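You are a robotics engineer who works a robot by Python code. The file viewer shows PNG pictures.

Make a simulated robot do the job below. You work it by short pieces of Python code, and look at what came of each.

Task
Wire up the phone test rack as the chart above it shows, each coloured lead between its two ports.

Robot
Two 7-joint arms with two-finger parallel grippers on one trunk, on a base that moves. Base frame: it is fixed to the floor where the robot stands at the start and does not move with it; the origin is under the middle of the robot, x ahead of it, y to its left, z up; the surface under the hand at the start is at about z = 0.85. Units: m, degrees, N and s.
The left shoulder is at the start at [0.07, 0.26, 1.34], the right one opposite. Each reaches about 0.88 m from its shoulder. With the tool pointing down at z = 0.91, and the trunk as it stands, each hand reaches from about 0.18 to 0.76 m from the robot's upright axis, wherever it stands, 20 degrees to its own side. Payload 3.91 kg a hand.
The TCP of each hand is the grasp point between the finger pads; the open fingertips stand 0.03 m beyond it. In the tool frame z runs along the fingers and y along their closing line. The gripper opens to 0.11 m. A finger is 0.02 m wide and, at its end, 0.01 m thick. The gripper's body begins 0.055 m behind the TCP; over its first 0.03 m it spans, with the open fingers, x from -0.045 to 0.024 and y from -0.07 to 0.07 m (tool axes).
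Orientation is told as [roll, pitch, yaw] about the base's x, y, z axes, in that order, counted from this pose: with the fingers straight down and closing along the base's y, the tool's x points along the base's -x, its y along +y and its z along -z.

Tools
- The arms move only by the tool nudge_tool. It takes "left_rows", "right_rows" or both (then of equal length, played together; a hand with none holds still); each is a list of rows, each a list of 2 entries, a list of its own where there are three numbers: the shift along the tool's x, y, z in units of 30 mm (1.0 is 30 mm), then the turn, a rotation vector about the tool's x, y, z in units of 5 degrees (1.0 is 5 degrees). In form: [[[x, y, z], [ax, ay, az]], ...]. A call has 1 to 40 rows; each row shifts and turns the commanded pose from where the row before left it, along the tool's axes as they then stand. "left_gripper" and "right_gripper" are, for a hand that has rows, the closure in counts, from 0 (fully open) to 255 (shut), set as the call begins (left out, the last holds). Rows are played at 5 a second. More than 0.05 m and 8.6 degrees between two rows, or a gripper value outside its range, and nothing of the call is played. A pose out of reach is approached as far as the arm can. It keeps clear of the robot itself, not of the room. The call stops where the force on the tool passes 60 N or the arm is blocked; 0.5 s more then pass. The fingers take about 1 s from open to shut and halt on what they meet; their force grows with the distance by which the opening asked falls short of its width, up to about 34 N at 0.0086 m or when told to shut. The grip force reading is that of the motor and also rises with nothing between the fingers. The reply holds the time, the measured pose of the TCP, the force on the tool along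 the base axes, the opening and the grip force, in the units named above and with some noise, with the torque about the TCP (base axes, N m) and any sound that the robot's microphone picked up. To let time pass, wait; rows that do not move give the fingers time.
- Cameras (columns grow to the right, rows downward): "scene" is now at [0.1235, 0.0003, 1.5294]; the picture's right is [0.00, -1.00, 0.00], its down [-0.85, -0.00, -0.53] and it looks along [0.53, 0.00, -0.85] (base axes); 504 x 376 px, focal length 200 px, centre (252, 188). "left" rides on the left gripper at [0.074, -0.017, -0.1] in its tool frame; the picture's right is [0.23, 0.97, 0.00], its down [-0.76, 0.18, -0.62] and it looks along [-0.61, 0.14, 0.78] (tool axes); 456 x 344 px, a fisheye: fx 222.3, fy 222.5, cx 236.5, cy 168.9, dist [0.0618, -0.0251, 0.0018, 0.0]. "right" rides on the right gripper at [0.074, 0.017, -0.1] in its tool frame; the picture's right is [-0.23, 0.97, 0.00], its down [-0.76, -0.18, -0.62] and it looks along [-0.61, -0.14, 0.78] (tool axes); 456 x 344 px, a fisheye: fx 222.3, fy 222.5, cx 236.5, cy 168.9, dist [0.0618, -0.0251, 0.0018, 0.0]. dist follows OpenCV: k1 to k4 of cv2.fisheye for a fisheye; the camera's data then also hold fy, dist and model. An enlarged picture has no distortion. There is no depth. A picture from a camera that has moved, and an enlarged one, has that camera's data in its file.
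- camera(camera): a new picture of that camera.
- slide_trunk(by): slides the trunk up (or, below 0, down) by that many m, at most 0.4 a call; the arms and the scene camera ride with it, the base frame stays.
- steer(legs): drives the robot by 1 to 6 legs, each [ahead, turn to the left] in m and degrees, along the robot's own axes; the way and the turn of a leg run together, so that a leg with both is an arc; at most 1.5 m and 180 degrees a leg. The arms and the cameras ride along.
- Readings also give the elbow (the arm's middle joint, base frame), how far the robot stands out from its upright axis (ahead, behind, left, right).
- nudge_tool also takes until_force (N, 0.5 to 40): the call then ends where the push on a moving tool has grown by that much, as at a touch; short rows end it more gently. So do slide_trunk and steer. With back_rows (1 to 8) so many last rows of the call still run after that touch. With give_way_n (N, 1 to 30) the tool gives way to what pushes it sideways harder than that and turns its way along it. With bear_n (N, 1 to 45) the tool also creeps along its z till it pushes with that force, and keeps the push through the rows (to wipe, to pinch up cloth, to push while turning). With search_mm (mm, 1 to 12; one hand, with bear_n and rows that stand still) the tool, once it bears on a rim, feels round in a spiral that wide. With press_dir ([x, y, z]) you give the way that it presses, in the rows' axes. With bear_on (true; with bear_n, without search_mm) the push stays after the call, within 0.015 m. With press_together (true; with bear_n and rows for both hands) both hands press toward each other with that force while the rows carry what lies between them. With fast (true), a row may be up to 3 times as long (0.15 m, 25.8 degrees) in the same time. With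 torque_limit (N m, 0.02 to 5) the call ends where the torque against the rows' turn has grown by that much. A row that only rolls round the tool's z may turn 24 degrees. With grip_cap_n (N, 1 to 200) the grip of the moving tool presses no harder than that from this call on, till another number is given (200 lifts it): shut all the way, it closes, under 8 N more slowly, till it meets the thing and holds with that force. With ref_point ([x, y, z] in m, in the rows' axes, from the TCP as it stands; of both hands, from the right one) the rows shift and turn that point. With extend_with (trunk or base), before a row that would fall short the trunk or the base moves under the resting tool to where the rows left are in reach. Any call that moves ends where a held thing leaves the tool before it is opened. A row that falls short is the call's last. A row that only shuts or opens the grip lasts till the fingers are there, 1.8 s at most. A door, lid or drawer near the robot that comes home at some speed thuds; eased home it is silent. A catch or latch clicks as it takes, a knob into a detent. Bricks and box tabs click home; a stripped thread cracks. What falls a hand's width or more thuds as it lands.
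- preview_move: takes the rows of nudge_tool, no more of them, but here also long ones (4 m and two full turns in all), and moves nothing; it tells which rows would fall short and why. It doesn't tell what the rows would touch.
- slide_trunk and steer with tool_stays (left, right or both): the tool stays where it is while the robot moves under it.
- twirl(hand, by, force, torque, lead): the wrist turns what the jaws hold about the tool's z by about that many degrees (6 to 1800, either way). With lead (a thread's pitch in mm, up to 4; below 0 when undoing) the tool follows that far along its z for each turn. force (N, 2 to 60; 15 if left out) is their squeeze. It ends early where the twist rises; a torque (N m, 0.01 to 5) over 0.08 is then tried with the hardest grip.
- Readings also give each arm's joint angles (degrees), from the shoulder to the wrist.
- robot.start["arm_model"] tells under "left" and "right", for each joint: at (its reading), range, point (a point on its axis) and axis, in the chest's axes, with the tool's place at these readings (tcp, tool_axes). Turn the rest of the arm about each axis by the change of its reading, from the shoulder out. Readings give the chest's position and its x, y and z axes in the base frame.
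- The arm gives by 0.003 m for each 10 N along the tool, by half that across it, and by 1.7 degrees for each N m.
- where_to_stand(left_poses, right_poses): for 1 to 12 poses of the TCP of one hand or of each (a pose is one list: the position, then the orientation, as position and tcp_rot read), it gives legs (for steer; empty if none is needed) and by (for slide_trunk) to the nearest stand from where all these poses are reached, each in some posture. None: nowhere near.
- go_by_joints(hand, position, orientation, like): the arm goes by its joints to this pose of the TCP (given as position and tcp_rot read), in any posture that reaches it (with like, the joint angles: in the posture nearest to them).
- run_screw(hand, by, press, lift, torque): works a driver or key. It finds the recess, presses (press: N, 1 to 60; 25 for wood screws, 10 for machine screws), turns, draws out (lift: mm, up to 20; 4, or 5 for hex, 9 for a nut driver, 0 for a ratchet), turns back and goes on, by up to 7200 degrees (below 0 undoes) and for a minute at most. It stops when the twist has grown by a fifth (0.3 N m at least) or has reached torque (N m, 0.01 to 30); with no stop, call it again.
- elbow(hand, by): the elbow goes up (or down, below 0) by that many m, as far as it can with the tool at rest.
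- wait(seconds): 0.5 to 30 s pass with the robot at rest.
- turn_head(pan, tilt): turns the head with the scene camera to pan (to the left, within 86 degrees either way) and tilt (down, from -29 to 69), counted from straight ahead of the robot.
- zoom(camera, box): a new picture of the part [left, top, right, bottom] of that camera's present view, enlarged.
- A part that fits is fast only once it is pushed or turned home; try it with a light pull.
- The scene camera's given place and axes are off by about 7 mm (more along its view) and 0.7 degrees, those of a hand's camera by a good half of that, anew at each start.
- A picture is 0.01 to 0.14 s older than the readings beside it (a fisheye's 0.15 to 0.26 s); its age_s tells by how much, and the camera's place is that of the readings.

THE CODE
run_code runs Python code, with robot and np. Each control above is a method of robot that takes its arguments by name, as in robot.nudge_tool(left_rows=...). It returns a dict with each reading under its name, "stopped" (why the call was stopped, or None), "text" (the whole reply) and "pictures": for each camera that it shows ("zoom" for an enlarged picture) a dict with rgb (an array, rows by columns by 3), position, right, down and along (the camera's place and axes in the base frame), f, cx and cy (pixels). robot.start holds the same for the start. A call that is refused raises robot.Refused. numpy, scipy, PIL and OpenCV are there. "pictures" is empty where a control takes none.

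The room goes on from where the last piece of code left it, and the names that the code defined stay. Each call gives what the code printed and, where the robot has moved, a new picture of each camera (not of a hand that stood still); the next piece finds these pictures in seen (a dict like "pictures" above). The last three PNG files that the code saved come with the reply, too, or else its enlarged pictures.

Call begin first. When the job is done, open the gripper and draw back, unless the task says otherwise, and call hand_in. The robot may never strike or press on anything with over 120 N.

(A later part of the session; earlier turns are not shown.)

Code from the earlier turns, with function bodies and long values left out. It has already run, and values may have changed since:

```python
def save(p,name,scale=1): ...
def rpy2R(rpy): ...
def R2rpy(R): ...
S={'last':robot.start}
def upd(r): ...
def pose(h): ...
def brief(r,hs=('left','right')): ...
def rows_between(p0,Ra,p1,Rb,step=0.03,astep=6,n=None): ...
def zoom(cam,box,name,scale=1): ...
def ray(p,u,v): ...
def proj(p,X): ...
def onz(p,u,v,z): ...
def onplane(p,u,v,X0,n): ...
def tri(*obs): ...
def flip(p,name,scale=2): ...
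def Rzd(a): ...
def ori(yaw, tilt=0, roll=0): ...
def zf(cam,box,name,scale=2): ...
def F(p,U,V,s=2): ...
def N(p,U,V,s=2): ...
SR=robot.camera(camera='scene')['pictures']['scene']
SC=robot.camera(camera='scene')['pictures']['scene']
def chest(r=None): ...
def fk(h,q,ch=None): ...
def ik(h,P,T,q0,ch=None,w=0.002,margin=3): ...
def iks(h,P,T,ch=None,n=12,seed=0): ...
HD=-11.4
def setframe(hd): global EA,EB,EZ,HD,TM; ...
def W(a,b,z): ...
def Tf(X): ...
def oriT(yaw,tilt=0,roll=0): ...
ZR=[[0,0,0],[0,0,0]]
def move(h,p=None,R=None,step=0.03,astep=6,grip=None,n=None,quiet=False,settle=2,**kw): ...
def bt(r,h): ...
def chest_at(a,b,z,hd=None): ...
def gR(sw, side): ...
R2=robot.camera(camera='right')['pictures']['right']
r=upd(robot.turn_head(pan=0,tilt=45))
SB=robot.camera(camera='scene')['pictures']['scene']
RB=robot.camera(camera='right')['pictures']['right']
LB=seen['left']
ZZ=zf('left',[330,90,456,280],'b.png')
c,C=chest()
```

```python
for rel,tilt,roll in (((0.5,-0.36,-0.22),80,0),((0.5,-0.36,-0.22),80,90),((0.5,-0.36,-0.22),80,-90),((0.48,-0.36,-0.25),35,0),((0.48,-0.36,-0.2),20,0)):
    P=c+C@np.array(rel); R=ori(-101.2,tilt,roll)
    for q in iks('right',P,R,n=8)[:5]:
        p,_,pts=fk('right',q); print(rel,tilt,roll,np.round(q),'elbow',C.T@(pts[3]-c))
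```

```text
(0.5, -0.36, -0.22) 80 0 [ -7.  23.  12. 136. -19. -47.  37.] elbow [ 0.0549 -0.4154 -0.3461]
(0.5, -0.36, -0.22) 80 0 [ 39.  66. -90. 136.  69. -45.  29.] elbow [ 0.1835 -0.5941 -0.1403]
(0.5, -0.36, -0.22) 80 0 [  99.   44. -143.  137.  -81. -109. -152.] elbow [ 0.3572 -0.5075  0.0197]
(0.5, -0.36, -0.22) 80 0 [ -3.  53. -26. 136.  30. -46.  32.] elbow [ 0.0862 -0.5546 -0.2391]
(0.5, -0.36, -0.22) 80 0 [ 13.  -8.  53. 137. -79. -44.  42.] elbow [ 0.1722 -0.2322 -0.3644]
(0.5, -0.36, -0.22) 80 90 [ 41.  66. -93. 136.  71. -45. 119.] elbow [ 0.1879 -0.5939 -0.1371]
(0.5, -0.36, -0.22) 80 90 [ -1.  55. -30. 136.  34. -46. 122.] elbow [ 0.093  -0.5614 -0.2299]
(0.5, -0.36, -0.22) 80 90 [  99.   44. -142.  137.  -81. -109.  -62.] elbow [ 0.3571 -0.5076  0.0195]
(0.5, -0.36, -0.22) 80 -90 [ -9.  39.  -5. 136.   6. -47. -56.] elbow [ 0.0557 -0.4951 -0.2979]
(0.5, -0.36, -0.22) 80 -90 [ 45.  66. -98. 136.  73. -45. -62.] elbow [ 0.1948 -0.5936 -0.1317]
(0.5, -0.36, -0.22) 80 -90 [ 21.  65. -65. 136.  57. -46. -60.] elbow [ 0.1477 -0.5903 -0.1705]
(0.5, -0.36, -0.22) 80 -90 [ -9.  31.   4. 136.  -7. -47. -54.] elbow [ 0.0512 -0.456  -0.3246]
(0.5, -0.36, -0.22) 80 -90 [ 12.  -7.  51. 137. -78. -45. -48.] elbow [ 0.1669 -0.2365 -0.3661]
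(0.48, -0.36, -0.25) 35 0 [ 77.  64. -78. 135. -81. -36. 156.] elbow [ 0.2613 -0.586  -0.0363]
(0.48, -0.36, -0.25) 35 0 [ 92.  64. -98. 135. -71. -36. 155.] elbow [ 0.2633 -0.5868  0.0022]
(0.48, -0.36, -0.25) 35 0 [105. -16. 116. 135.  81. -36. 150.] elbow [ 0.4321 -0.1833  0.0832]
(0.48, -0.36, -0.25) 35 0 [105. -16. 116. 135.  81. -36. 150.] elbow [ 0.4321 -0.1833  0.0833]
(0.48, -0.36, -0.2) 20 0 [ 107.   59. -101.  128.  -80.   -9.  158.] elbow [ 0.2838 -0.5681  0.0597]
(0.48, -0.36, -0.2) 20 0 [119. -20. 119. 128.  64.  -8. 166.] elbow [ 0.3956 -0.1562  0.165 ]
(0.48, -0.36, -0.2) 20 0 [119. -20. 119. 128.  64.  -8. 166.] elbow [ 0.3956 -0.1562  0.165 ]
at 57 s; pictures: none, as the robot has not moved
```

```python
def Wr(x,y,z):
    c,C=chest(); p=c+C@np.array([x,y,0.]); p[2]=z; return p
r=move('right',Wr(0.55,-0.38,1.22),ori(-101.2-40))
print(r['stands out'])
r=upd(robot.steer(legs=[[0,-28]]))
r=upd(robot.turn_head(pan=30,tilt=42))
SB2=robot.camera(camera='scene')['pictures']['scene']; save(SB2,'a.png',2)
```

```text
t=59.2 None right T-pos=[-0.3751 -0.8071  1.2216] rot=[0.1, 0.2, -144.2] F=[-0.9 -0.6 -0.2] Tq=[-0.    0.01  0.01] w=0.1097 gf=0.0 j=[139.8, 39.1, -145.6, 104.6, -62.0, 30.6, -172.3]
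[0.633, 0.284, 0.333, 0.569]
at 63 s; pictures: scene, right, left, a.png
```

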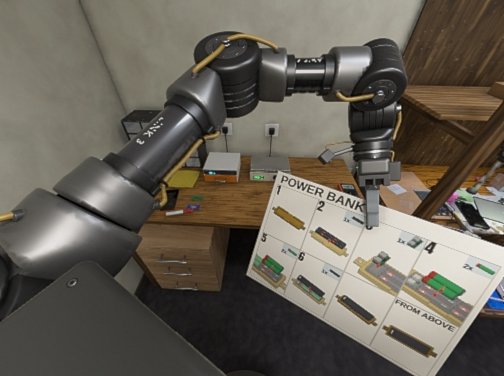

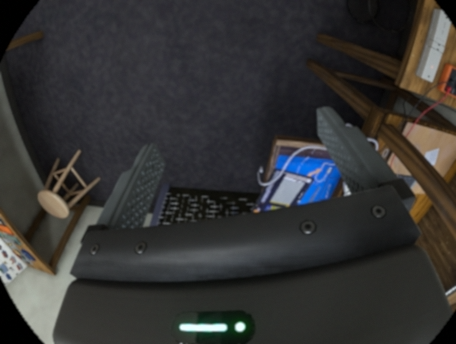

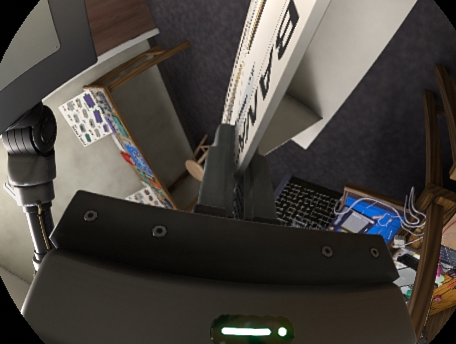

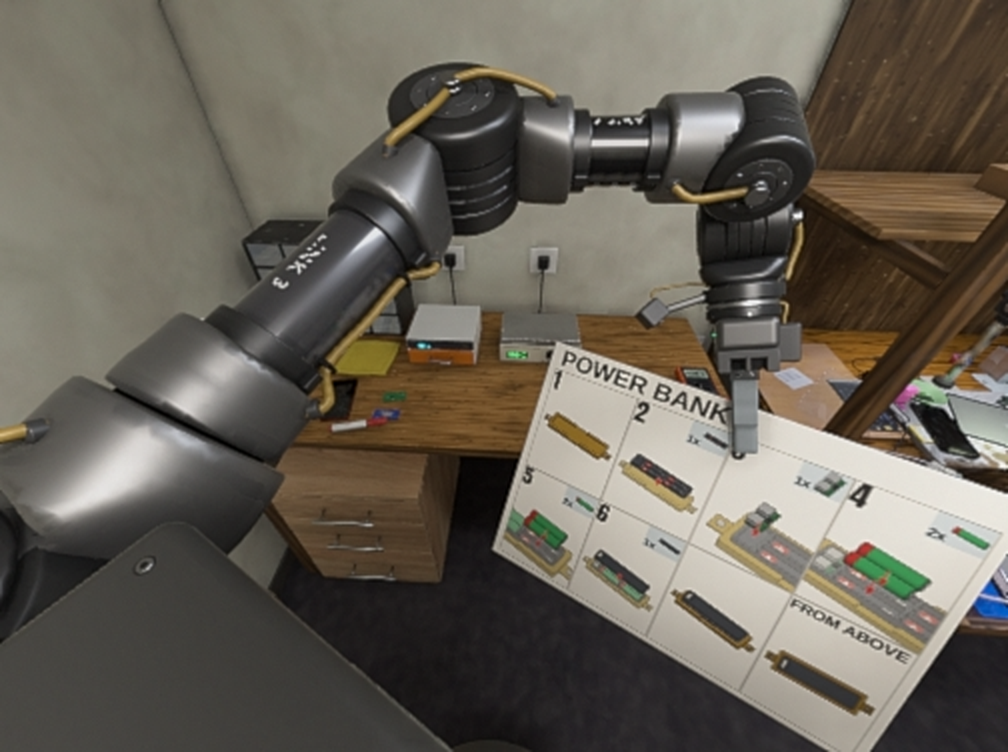

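```python
for n,(u,v) in dict(pcbR=(406,397),pcb2=(400,415),penR=(387,422),inst=(478,364),inst2=(500,362),edge=(450,452),cloth=(386,375)).items():
    print(n,Tf(onz(SB2,u/2,v/2,0.78)))
for n,(u,v) in dict(phone=(512,520),phone2=(323,398),inst=(70,370),stainL=(260,670),stainR=(400,570)).items():
    print(n,Tf(onz(*F(ZZ,u,v),0.78)))
r=upd(robot.steer(legs=[[0,28+5],[0.37,0],[0,-5]])); bt(r,'left'); print(r['robot x, y, heading'],Tf(r['chest position']))
r=upd(robot.turn_head(pan=0,tilt=50))
```

```text
pcbR [ 0.2902 -1.1941  0.78  ]
pcb2 [ 0.291 -1.128  0.78 ]
penR [ 0.3185 -1.1028  0.78  ]
inst [ 0.1071 -1.3405  0.78  ]
inst2 [ 0.0422 -1.3525  0.78  ]
edge [ 0.1445 -1.0155  0.78  ]
cloth [ 0.3679 -1.2806  0.78  ]
phone [-0.2661 -1.1504  0.78  ]
phone2 [-0.2653 -1.3062  0.78  ]
inst [-0.1851 -1.3717  0.78  ]
stainL [-0.0995 -1.1251  0.78  ]
stainR [-0.1887 -1.1487  0.78  ]
t=68.0 None left T-pos=[ 0.0181 -1.154   1.2506] rot=[-32.2, -18.8, -179.8] F=[-0.7 -0.1 -3.4] Tq=[-0.1  -0.   -0.01] w=0.003 gf=33.7 j=[110.4, 5.0, -99.1, 75.4, -69.7, 55.4, 87.3]
[-0.0873, -0.6668, -101.8] [ 0.0428 -0.6697  1.3391]
at 69 s; pictures: scene, right, left
```

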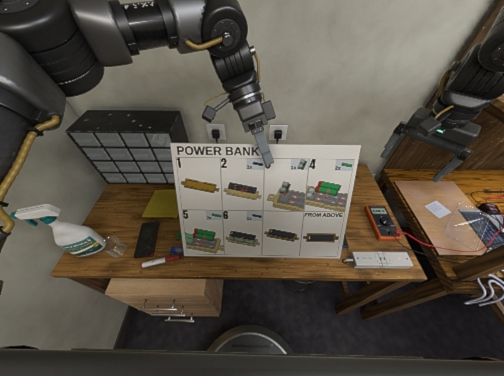

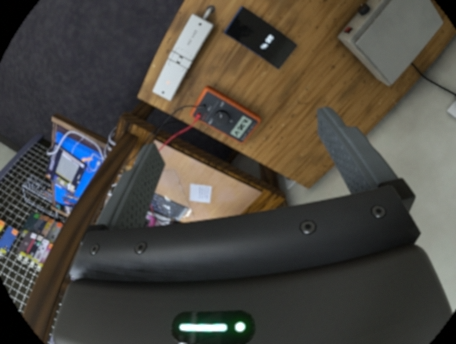

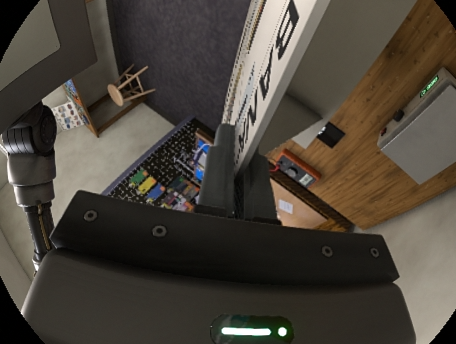

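```python
r=move('left',W(0.015,-1.215,1.25),step=0.015)
r=move('left',W(0.015,-1.215,1.07),step=0.015)
```

```text
t=71.6 None left T-pos=[ 0.0147 -1.2139  1.2496] rot=[-32.2, -18.8, -179.9] F=[-0.4  0.2 -2.5] Tq=[-0.13 -0.02 -0.04] w=0.003 gf=33.6 j=[114.2, -6.6, -120.3, 53.0, -65.5, 75.0, 74.4]
t=74.6 None left T-pos=[ 0.0147 -1.2147  1.0717] rot=[-32.2, -18.8, -179.9] F=[-0.8  0.6 -2.2] Tq=[-0.13 -0.01  0.03] w=0.003 gf=33.7 j=[95.0, -5.9, -118.7, 51.0, -60.3, 58.1, 71.9]
at 75 s; pictures: scene, left
```

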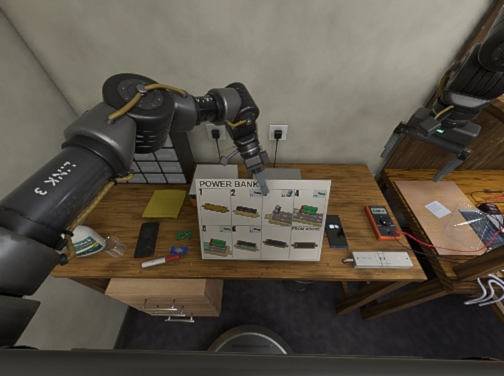

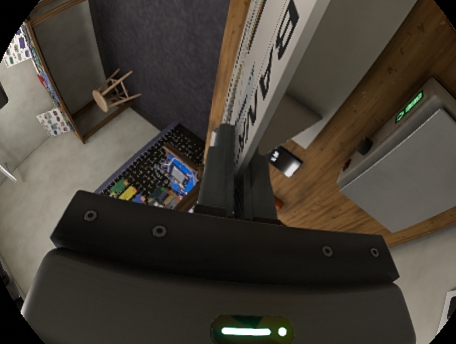

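```python
r=move('left',W(0.015,-1.215,1.005),step=0.003,until_force=3)
r=upd(robot.wait(seconds=0.6)); print(r['left_mean force'],r['left_position'],r['left_torque'])
```

```text
t=76.9 stopped in row 9 (left hand): the force on the tool changed by as much as was asked; the commanded pose now lies on the row's line, as far along as the tool got left T-pos=[ 0.0153 -1.2163  1.0516] rot=[-32.0, -18.7, -179.8] F=[-0.4 -0.2 -2.7] Tq=[-0.16 -0.1   0.  ] w=0.003 gf=33.9 j=[93.2, -6.8, -120.2, 48.9, -59.3, 58.1, 71.3]
[0.09, -0.32, -1.95] [-0.2258, -1.1954, 1.0503] [-0.24, -0.07, -0.02]
at 77 s; pictures: scene, left
```

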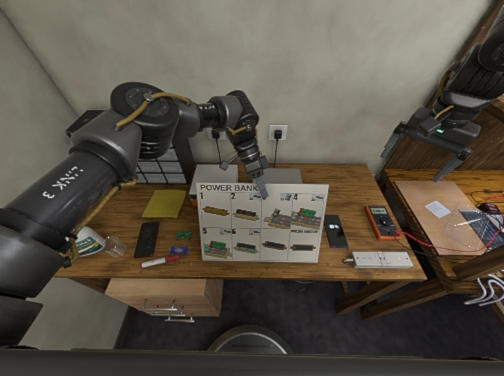

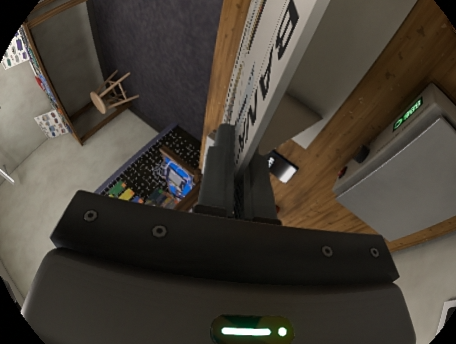

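```python
def rel(h,dT,n=1,settle=3,quiet=False,grip=None,**kw):
    # shift given in desk axes, relative to the commanded pose
    _,R=pose(h); d=R.T@(TM@np.array(dT,float))/n
    a={h+'_rows':[[(d/0.03).tolist(),[0,0,0]]]*n+[ZR]*settle}
    if grip is not None: a[h+'_gripper']=grip
    r=upd(robot.nudge_tool(**a,**kw))
    if not quiet: bt(r,h); 
    return r
for i in range(6):
    r=rel('left',[0,0,-0.0015],settle=4); print(r['left_mean force'])
    if r['left_mean force'][2]>0: break
```

```text
t=78.6 None left T-pos=[ 0.0151 -1.2163  1.0515] rot=[-32.0, -18.5, 180.0] F=[-1.6 -1.   3. ] Tq=[-0.24 -0.6  -0.29] w=0.003 gf=33.8 j=[93.2, -6.9, -120.3, 49.0, -59.2, 58.0, 71.2]
[0.35, 0.04, 1.87]
at 79 s; pictures: scene
```

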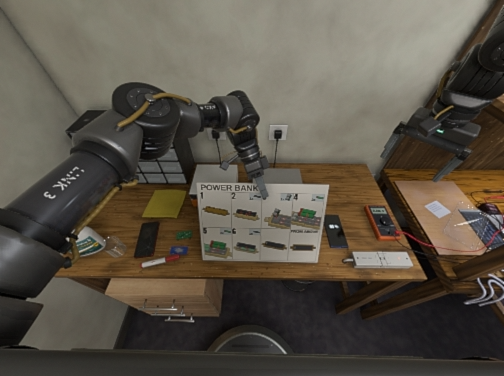

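```python
r=rel('left',[0,0,0],grip=225,settle=5)
PARK=pose('left'); print(PARK)
r=rel('left',[0,0,0],grip=150,settle=4)
p,R=pose('left')
r=move('left',p-0.085*R[:,2],step=0.015)
Z=zoom('scene',[160,150,370,300],'a.png',2)
PARKROBOT=r['robot x, y, heading']
```

```text
t=81.1 None left T-pos=[ 0.0148 -1.2163  1.0513] rot=[-32.0, -18.7, -179.9] F=[-0.3  0.3  0.2] Tq=[ 0.03  0.02 -0.03] w=0.0129 gf=0.0 j=[93.1, -6.8, -120.0, 49.1, -59.3, 57.8, 71.3]
(array([-0.2259, -1.1952,  1.0513]), array([[ 0.9472, -0.1684, -0.2728],
       [ 0.0017, -0.8483,  0.5294],
       [-0.3206, -0.5019, -0.8033]]))
t=82.6 None left T-pos=[ 0.0155 -1.2164  1.0511] rot=[-32.0, -18.7, -179.9] F=[-0.4  0.3  0.1] Tq=[ 0.04 -0.   -0.01] w=0.0458 gf=0.0 j=[93.1, -6.7, -120.1, 49.1, -59.3, 57.9, 71.2]
t=85.0 None left T-pos=[ 0.0474 -1.255   1.1184] rot=[-32.0, -18.7, -179.9] F=[0.1 0.2 0.4] Tq=[0.02 0.01 0.  ] w=0.0458 gf=0.0 j=[100.3, -9.0, -132.9, 41.2, -56.3, 75.8, 69.2]
at 85 s; pictures: scene, left, a.png
```

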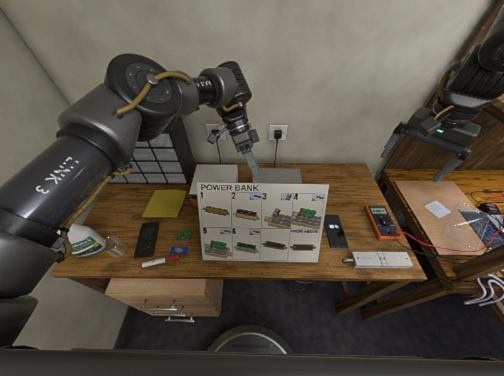

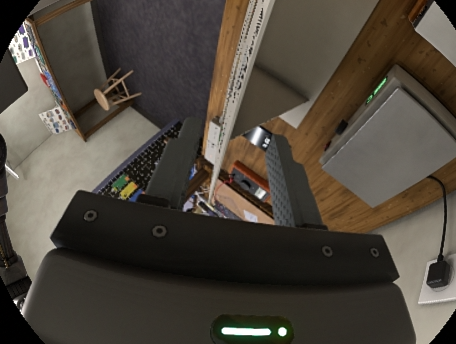

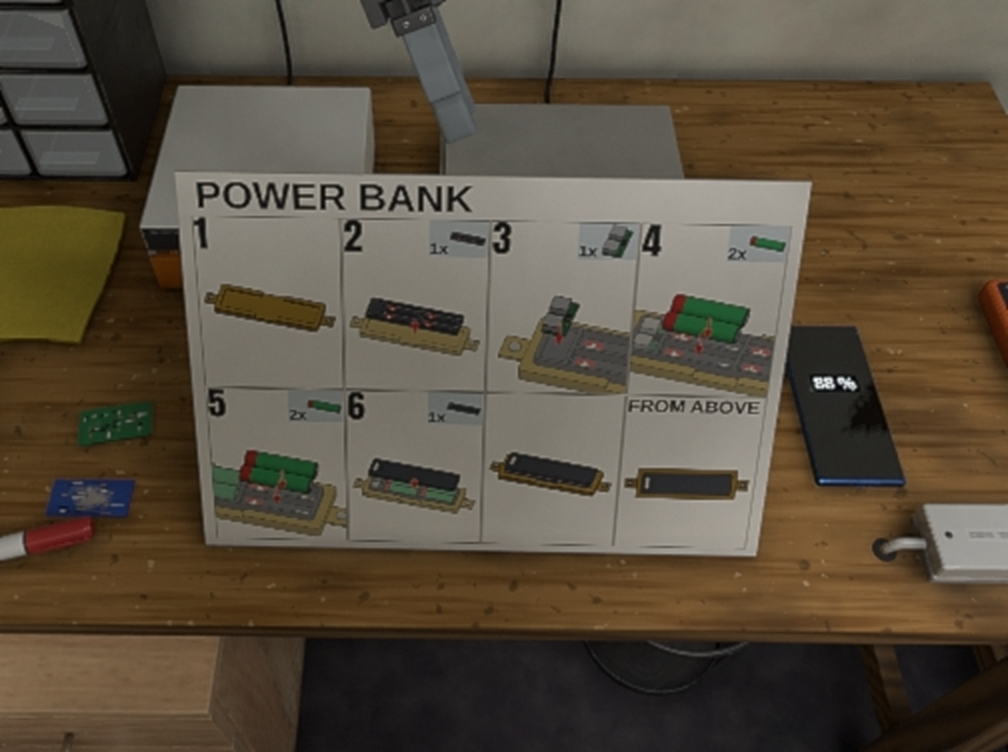

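```python
r=move('left',W(0.15,-1.17,1.22),ori(-101.8-70))
r=upd(robot.steer(legs=[[0,3],[-0.67,0],[0,87.4]])); print(r['robot x, y, heading'],Tf(r['chest position']))
r=upd(robot.turn_head(pan=0,tilt=48))
Z=zoom('scene',[190,150,350,270],'a.png',2)
```

```text
t=87.3 None left T-pos=[ 0.1499 -1.1696  1.2182] rot=[-0.1, -0.1, -171.8] F=[-0.  -0.4  0.3] Tq=[-0.01 -0.    0.05] w=0.0458 gf=0.0 j=[123.0, 13.4, -112.4, 102.2, -69.1, 28.4, 107.3]
[-0.0389, -0.3202, -98.3] [ 0.0262 -0.3211  1.3406]
at 95 s; pictures: scene, right, left, a.png
```

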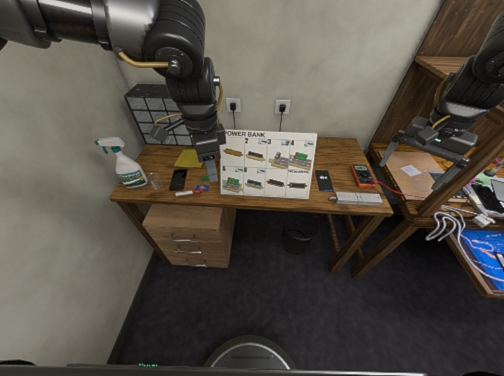

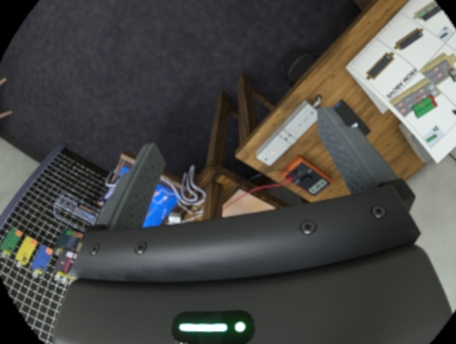

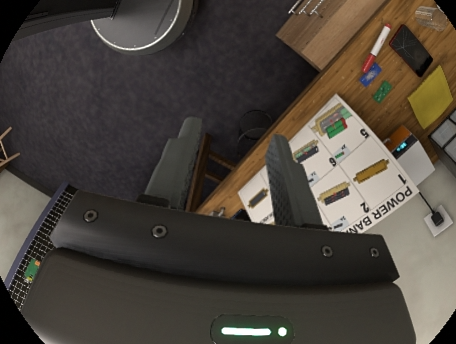

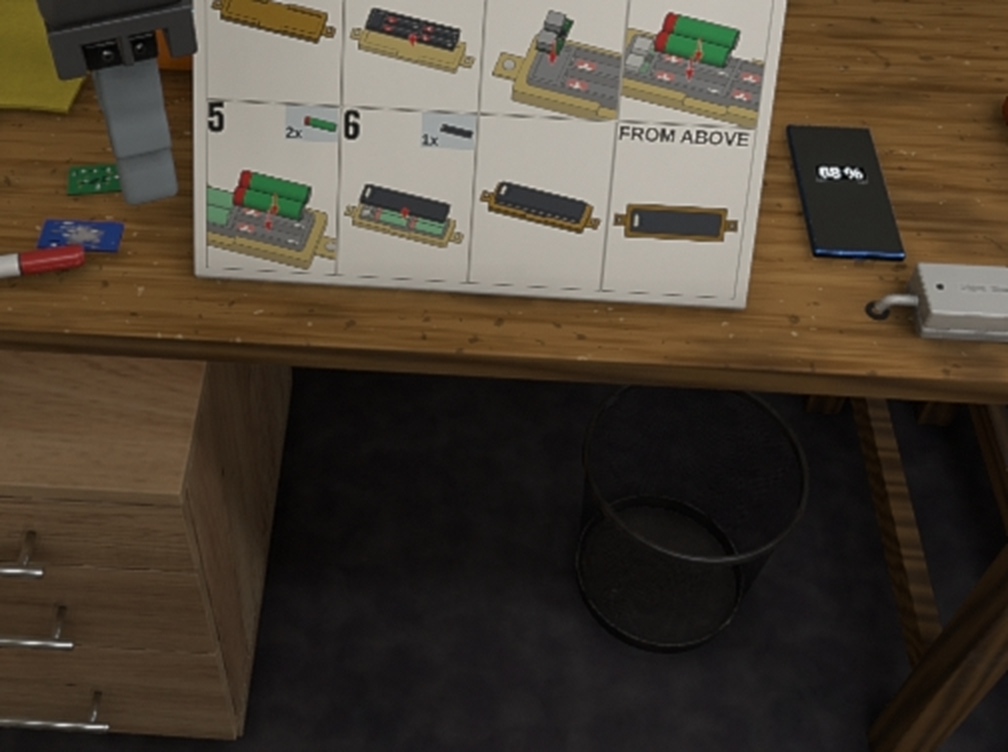

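```python
print(S['last']['text'])
r=upd(robot.turn_head(pan=86,tilt=55))
SX=robot.camera(camera='scene')['pictures']['scene']; save(SX,'a.png',2)
Z=zf('left',[20,0,260,140],'b.png')
```

```text
time: 95.3
left_position: [-0.0053, -0.8328, 1.219]
left_tcp_rot: [-0.1, -0.2, -168.8]
left_wrist_force: [-1.3, -0.7, 0.3]
left_torque: [0.03, 0.01, -0.03]
left_gripper_width: 0.0458
left_gripper_force: 0.0
left_joint angles: [123.0, 13.3, -112.4, 102.1, -69.1, 28.4, 107.2]
left_elbow: [0.2236, -0.7501, 1.5327]
right_position: [-0.4938, -0.7647, 1.2212]
right_tcp_rot: [-0.1, -0.2, -141.3]
right_wrist_force: [1.8, -0.1, -0.5]
right_torque: [0.0, -0.01, 0.0]
right_gripper_width: 0.1097
right_gripper_force: 0.1
right_joint angles: [139.7, 39.0, -145.6, 104.6, -62.2, 30.3, -172.2]
right_elbow: [-0.5583, -0.5343, 1.5547]
trunk travel left (down, up): [-0.85, 0.09]
robot x, y, heading: [-0.0389, -0.3202, -98.3]
stands out: [0.564, 0.284, 0.385, 0.568]
chest position: [-0.0378, -0.3198, 1.3406]
chest axes: [[-0.1425, -0.9898, -0.0002], [0.9898, -0.1425, 0.0001], [-0.0001, -0.0002, 1.0]]
head pan, tilt: [-0.1, 48.1]
stops so far: 1
at 97 s; pictures: scene, a.png, b.png
```

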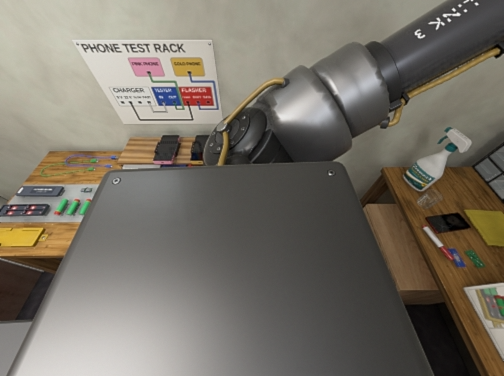

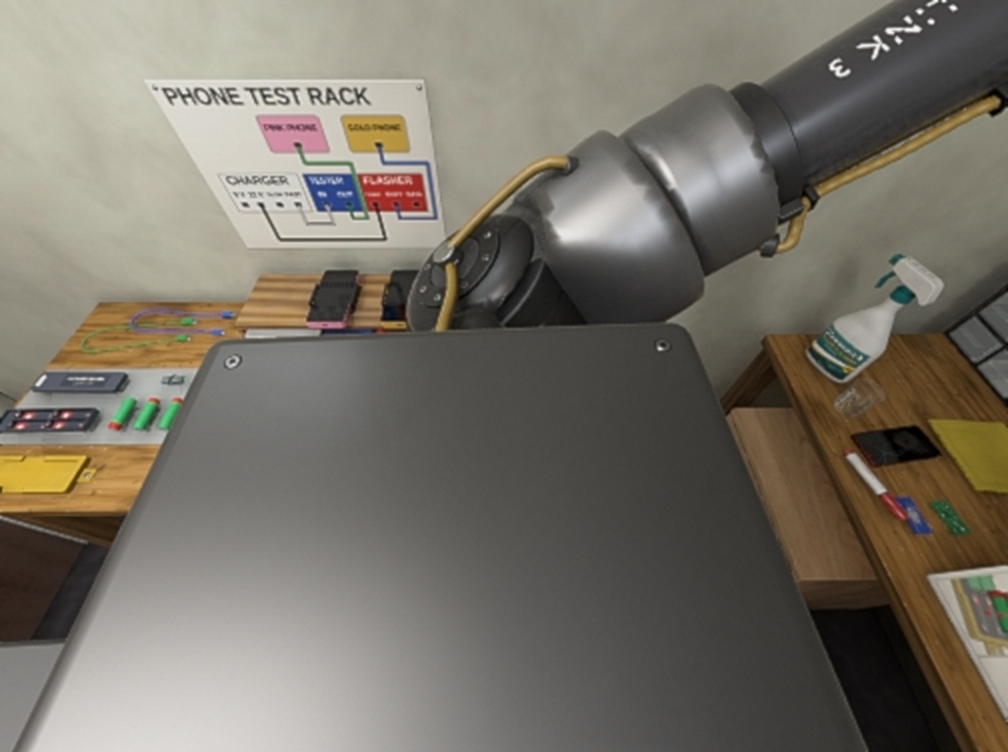

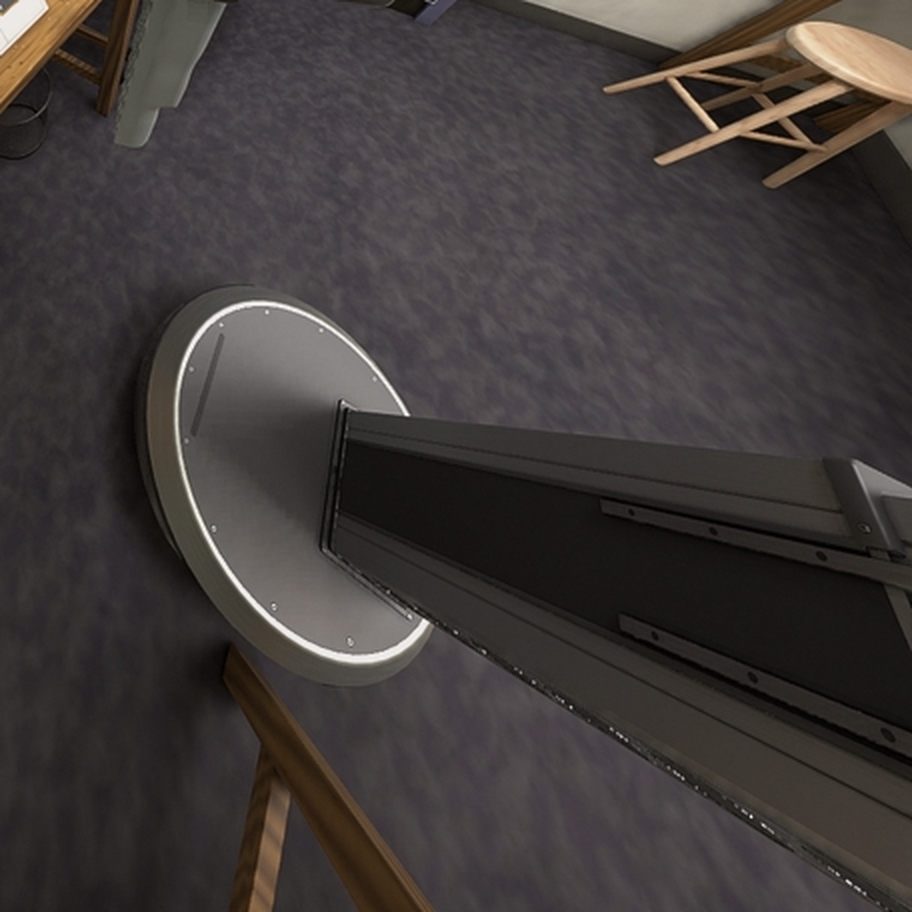

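```python
for u,v in ((231,645),(224,680)): print('leg',Tf(onz(*F(Z,u,v),0)))
for u,v in ((137,420),(360,688),(240,284)): print('base rim',Tf(onz(*F(Z,u,v),0.1)))
print('leg from SC',Tf(onz(SC,580/2,640/2,0)),Tf(onz(SC,595/2,640/2,0)),Tf(onz(SC,335/2,630/2,0)))
print(Tf(S['last']['chest position']))
```

```text
leg [ 0.3485 -0.25    0.    ]
leg [ 0.3935 -0.2468  0.    ]
base rim [ 0.1741 -0.5666  0.1   ]
base rim [ 0.2516 -0.0947  0.1   ]
base rim [-0.2233 -0.4721  0.1   ]
leg from SC [ 0.3188 -0.2295  0.    ] [ 0.32   -0.2779  0.    ] [0.3267 0.5708 0.    ]
[ 0.0262 -0.321   1.3406]
at 97 s; pictures: none, as the robot has not moved
```

```python
def drive(legs):
    r=upd(robot.steer(legs=legs)); print('drive',r['stopped'],r['robot x, y, heading'],Tf(r['chest position'])); return r
r=drive([[0,22],[-0.36,0]])
if not r['stopped']:
    r=drive([[0,HD-r['robot x, y, heading'][2]],[0.13,0]])
r=upd(robot.turn_head(pan=0,tilt=48))
Z=zoom('scene',[190,150,350,270],'a.png',2)
```

```text
drive stopped in leg 1: the robot was blocked (the scanner: something stands in the base's way); the commanded pose is now the measured one [-0.0371, -0.3176, -97.4] [ 0.026  -0.321   1.3406]
at 102 s; pictures: scene, right, left, a.png
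```

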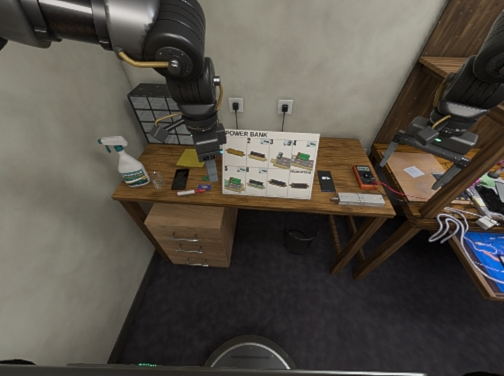

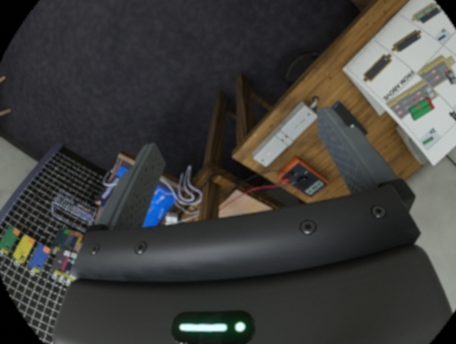

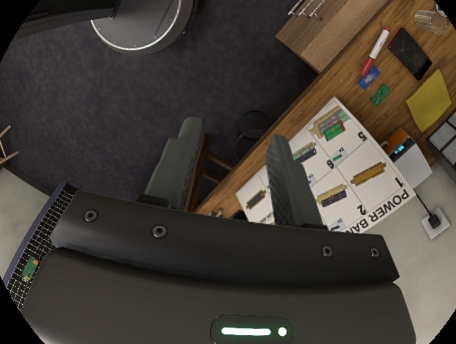

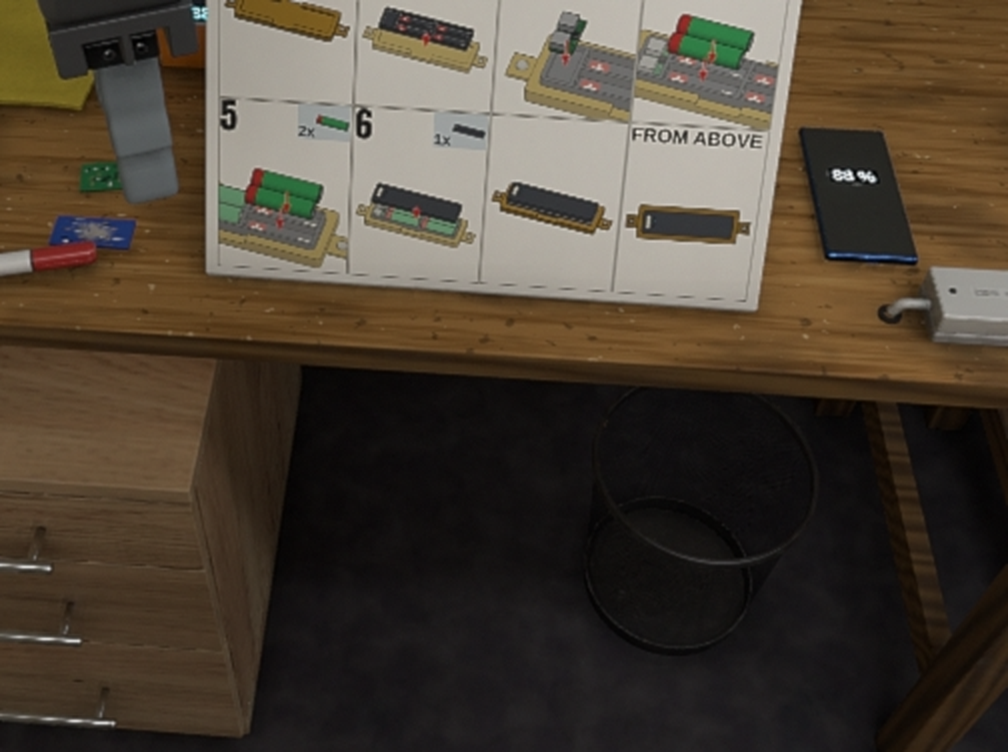

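```python
r=drive([[0.13,0]])
if not r['stopped']: r=drive([[0,22],[-0.49,0]])
if not r['stopped']: r=drive([[0,HD-r['robot x, y, heading'][2]],[0.18,0]])
r=upd(robot.turn_head(pan=0,tilt=48))
Z=zoom('scene',[190,150,350,270],'a.png',2)
```

```text
drive None [-0.0514, -0.4471, -97.5] [ 0.0345 -0.4509  1.3394]
drive None [-0.1775, 0.0255, -75.5] [-0.1812 -0.011   1.3405]
drive None [-0.003, -0.0099, -11.4] [ 0.0013 -0.0118  1.3395]
at 114 s; pictures: scene, right, left, a.png
```

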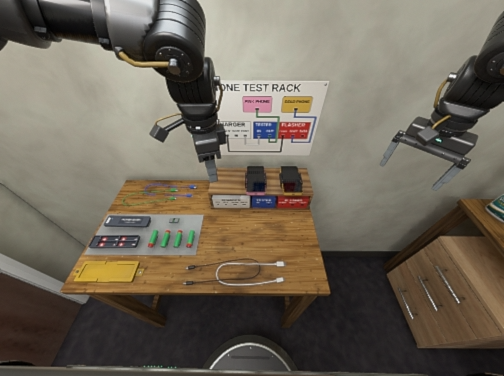

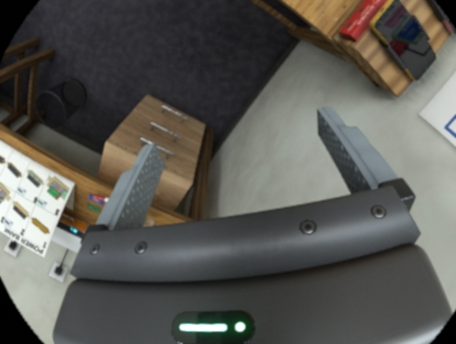

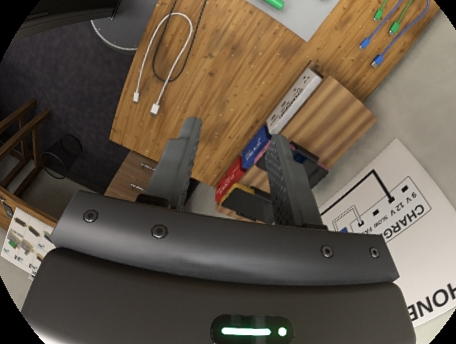

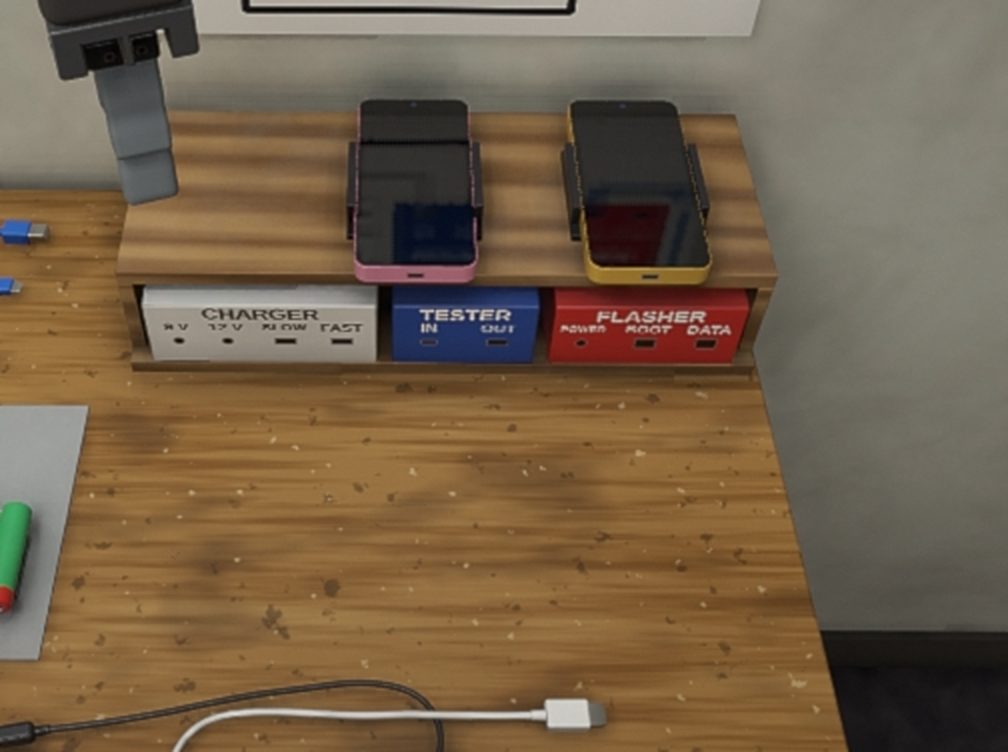

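```python
SZ1=Z
for n,(u,v) in dict(v9=(179,341),v12=(228,341),slow=(286,341),fast=(342,341),IN=(429,342),OUT=(497,342),POW=(581,343),BOOT=(645,343),DATA=(706,343),pink=(416,275),gold=(650,277)).items():
    print(n,Tf(onplane(SZ1,u/2,v/2,W(0.65,0,0),EA)))
S1=seen['scene']
for n,(u,v) in dict(blk1=(190,267),blk2=(187,283),whA=(280,264),whC=(280,280),blueA=(193,187),blueC=(189,196),grA=(173,188),grC=(167,197)).items():
    print(n,Tf(onz(S1,u,v,0.853)))
def scan(h,P,R,ch,n=14):
    s=iks(h,P,R,ch,n=n); out=[]
    for q in s:
        if all(np.abs(q-o).max()>25 for o in out): out.append(q)
    for q in out:
        _,_,pts=fk(h,q,ch); print('    ',np.round(q),'elbow',np.round(Tf(pts[3]),2))
ch=chest_at(0.07,-0.01,1.3)
for n,h,P,R in (('L 12V','left',W(0.62,0.1,0.91),oriT(0,20)),('L BOOT','left',W(0.62,-0.18,0.91),oriT(0,20)),('L white','left',W(0.38,-0.1,0.88),oriT(-90,20)),('L black','left',W(0.38,0.13,0.88),oriT(90,20)),('L blue','left',W(0.75,0.27,0.88),oriT(-90,20)),('R BOOT','right',W(0.62,-0.18,0.91),oriT(0,20)),('R FAST','right',W(0.62,0.03,0.91),oriT(0,20)),('R obs','right',W(0.58,-0.15,0.92),oriT(70,45))):
    print(n); scan(h,P,R,ch)
```

```text
v9 [0.65   0.1294 0.8623]
v12 [0.65   0.0962 0.8621]
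slow [0.65   0.0569 0.8618]
fast [0.65   0.0188 0.8616]
IN [ 0.65   -0.0403  0.8601]
OUT [ 0.65   -0.0866  0.8598]
POW [ 0.65   -0.1439  0.8583]
BOOT [ 0.65   -0.1876  0.858 ]
DATA [ 0.65   -0.2292  0.8578]
pink [ 0.65   -0.0304  0.9307]
gold [ 0.65   -0.1803  0.9279]
blk1 [0.3896 0.1986 0.853 ]
blk2 [0.3381 0.1979 0.853 ]
whA [ 0.3984 -0.11    0.853 ]
whC [ 0.3459 -0.1049  0.853 ]
blueA [0.7589 0.2591 0.853 ]
blueC [0.7047 0.2666 0.853 ]
grA [0.7531 0.3505 0.853 ]
grC [0.6994 0.3632 0.853 ]
L 12V
     [  80.   16. -102.   95.  -71.  -31.  167.] elbow [0.5  0.33 1.23]
     [  21.   -9.   -8.   99.  -39. -104.   46.] elbow [0.3  0.19 0.96]
     [  25.    4.  -37.  100.   26. -103.   11.] elbow [0.32 0.25 0.97]
L BOOT
L white
     [ 55.  -1. -87. 106. -81. -37.  97.] elbow [0.45 0.21 1.09]
     [  -7.  -20.  -34.  111.  -12. -106.  -47.] elbow [0.13 0.1  0.95]
     [  -1.  -13.  -46.  111.   15. -106.  -59.] elbow [0.16 0.14 0.94]
L black
     [  83.   -3. -124.  121.  -81.  -12.  -54.] elbow [0.51 0.2  1.23]
L blue
     [  79.   13. -127.   26.  -49.   47.   31.] elbow [0.5  0.31 1.21]
     [ 52.   2.  29.  39. -28. -95. -81.] elbow [0.45 0.28 1.09]
     [ 63.  12.  12.  11. -54. -73. -53.] elbow [0.48 0.33 1.16]
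R BOOT
     [  80.   25. -102.   99.  -69.  -31.  161.] elbow [ 0.49 -0.4   1.23]
     [  19.  -10.    4.  102.  -43. -105.   38.] elbow [ 0.29 -0.21  0.96]
     [  19.    3.  -20.  104.   10. -103.   11.] elbow [ 0.29 -0.28  0.95]
R FAST
     [  97.  -18. -137.   80.  -46.   -5. -169.] elbow [ 0.49 -0.13  1.32]
     [  78.   -7. -101.   73.  -74.  -28.  169.] elbow [ 0.5  -0.2   1.22]
     [ 30. -11. -37.  84. -17. -99.  55.] elbow [ 0.35 -0.18  1.  ]
     [  35.  -10.  -55.   81.   43. -100.   13.] elbow [ 0.36 -0.18  1.01]
R obs
     [  85.   40. -127.  106.   -7.   -5.   75.] elbow [ 0.44 -0.5   1.25]
     [ 28.  26. -21. 100. -81. -24.  47.] elbow [ 0.33 -0.42  1.01]
     [ 39.  39. -48. 103. -59. -15.  54.] elbow [ 0.35 -0.49  1.07]
     [ 94. -15. 144. 101.  80. -23. 107.] elbow [ 0.51 -0.19  1.3 ]
at 114 s; pictures: none, as the robot has not moved
```

```python
r=upd(robot.slide_trunk(by=0.06)); print(r['stopped'],r['chest position'])
def goj(h,P,R,like,quiet=False):
    q,e=ik(h,P,R,like)
    r=upd(robot.go_by_joints(hand=h,position=list(map(float,P)),orientation=list(map(float,R2rpy(R))),like=list(map(float,q))))
    if not quiet: print('aim',np.round(q),round(e,2)); bt(r,h)
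    return r
for h,P in (('left',W(0.52,0.25,1.15)),('right',W(0.52,-0.27,1.15))):
    q,e=ik(h,P,oriT(0,50),[0,10,0,120,0,-70,0]); print(np.round(q),e)
    q0=np.array(S['last'][h+'_joint angles'])
    for s in np.linspace(0,1,9):
        p,_,pts=fk(h,q0+(q-q0)*s); print('  ',np.round(Tf(p),2),np.round(Tf(pts[3]),2))
```

```text
None [-0.0031, -0.0114, 1.3979]
[ 11.   2.  -2. 134.   4. -96.  -1.] 7.285018090245915e-05
   [0.5  0.09 1.28] [0.39 0.31 1.59]
   [ 0.47 -0.03  1.24] [0.43 0.29 1.52]
   [ 0.44 -0.13  1.26] [0.45 0.29 1.44]
   [ 0.42 -0.19  1.33] [0.45 0.28 1.35]
   [ 0.45 -0.18  1.4 ] [0.43 0.27 1.27]
   [ 0.52 -0.1   1.43] [0.39 0.27 1.19]
   [0.58 0.01 1.38] [0.33 0.27 1.12]
   [0.58 0.14 1.28] [0.26 0.26 1.07]
   [0.52 0.25 1.15] [0.18 0.26 1.03]
[ 12.   3.  -4. 134.   3. -96.   2.] 0.0007244021899333018
   [ 0.5  -0.4   1.28] [ 0.28 -0.5   1.61]
   [ 0.54 -0.26  1.23] [ 0.35 -0.47  1.56]
   [ 0.54 -0.11  1.2 ] [ 0.4  -0.44  1.49]
   [0.51 0.02 1.23] [ 0.42 -0.41  1.41]
   [0.5  0.09 1.3 ] [ 0.42 -0.38  1.32]
   [0.52 0.07 1.37] [ 0.4  -0.36  1.23]
   [ 0.57 -0.03  1.36] [ 0.34 -0.33  1.14]
   [ 0.58 -0.15  1.28] [ 0.27 -0.31  1.08]
   [ 0.52 -0.27  1.15] [ 0.17 -0.29  1.03]
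at 115 s; pictures: scene, right, left
```

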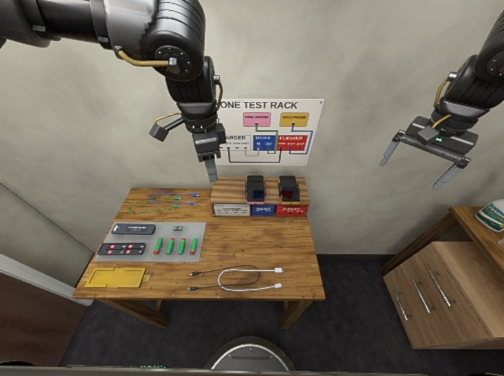

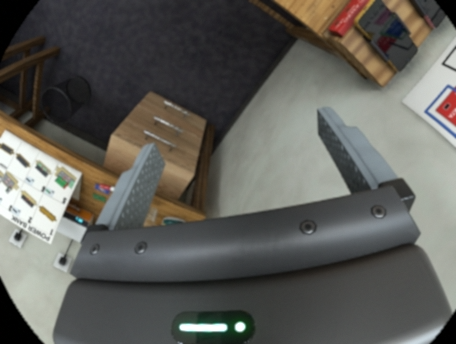

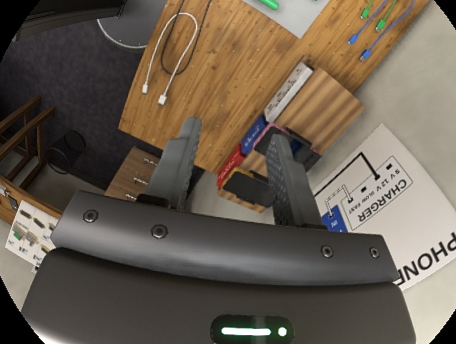

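```python
DOWN=[10,5,0,125,0,-90,0]
try:
    r=goj('left',W(0.52,0.27,1.15),oriT(0,50),DOWN)
    r=goj('right',W(0.52,-0.27,1.15),oriT(0,50),DOWN)
except robot.Refused as e: print('refused',e)
```

```text
aim [ 12.  -1.   3. 134.   8. -96. -12.] 0.0
t=119.1 None left T-pos=[0.5201 0.2698 1.1514] rot=[0.1, -49.9, -11.6] F=[-0.9 -0.5  0.6] Tq=[ 0.01  0.01 -0.03] w=0.0458 gf=0.2 j=[27.8, 37.4, -49.5, 134.4, 66.5, -95.0, -7.6]
aim [ 12.   2.  -2. 134.   1. -95.   2.] 0.0
t=123.5 None right T-pos=[ 0.5211 -0.2703  1.1502] rot=[-0.1, -50.0, -11.1] F=[ 0.5  0.4 -0.3] Tq=[ 0.01  0.01 -0.02] w=0.1097 gf=0.0 j=[41.7, 42.0, -71.4, 134.3, 70.3, -94.7, 5.6]
at 124 s; pictures: scene, right, left
```

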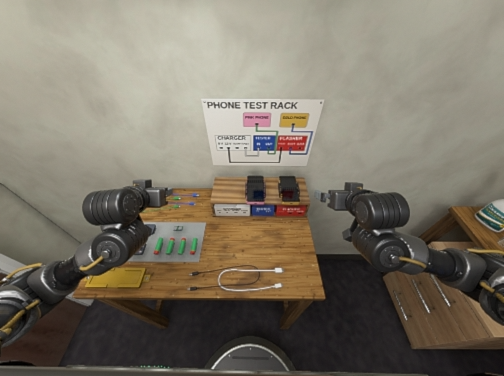

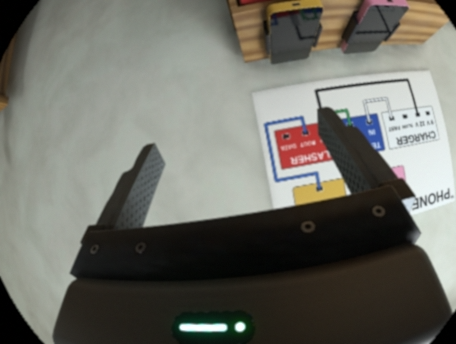

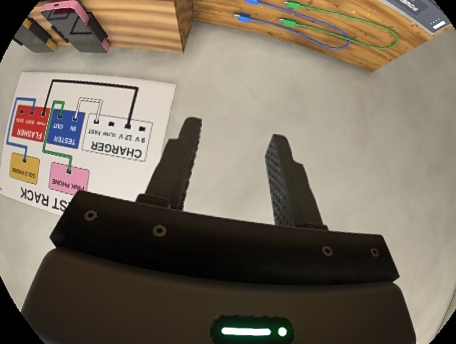

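```python
r=drive([[0.06,0]])
r=move('left',W(0.57,0.08,1.02),oriT(0,48),grip=0)
r=move('left',W(0.57,0.07,0.925),oriT(0,48))
print(Tf(r['left_elbow']))
LA=robot.camera(camera='left')['pictures']['left']; flip(LA,'a.png')
```

```text
drive None [0.0562, -0.0245, -11.7] [ 0.0577 -0.0121  1.3991]
t=127.6 None left T-pos=[0.5688 0.0822 1.0199] rot=[-0.1, -48.0, -11.2] F=[-0.9 -0.1 -0.2] Tq=[-0.02  0.02  0.01] w=0.1098 gf=0.1 j=[49.8, 26.1, -95.3, 114.8, 23.3, -88.7, 71.7]
t=128.8 None left T-pos=[0.5712 0.0682 0.9254] rot=[-0.1, -48.0, -11.2] F=[-0.3 -0.9  0.8] Tq=[0.01 0.01 0.01] w=0.1098 gf=0.0 j=[48.1, 21.1, -105.6, 99.1, 26.1, -77.6, 79.3]
[0.3969 0.3539 1.1517]
at 129 s; pictures: scene, right, left, a.png
```

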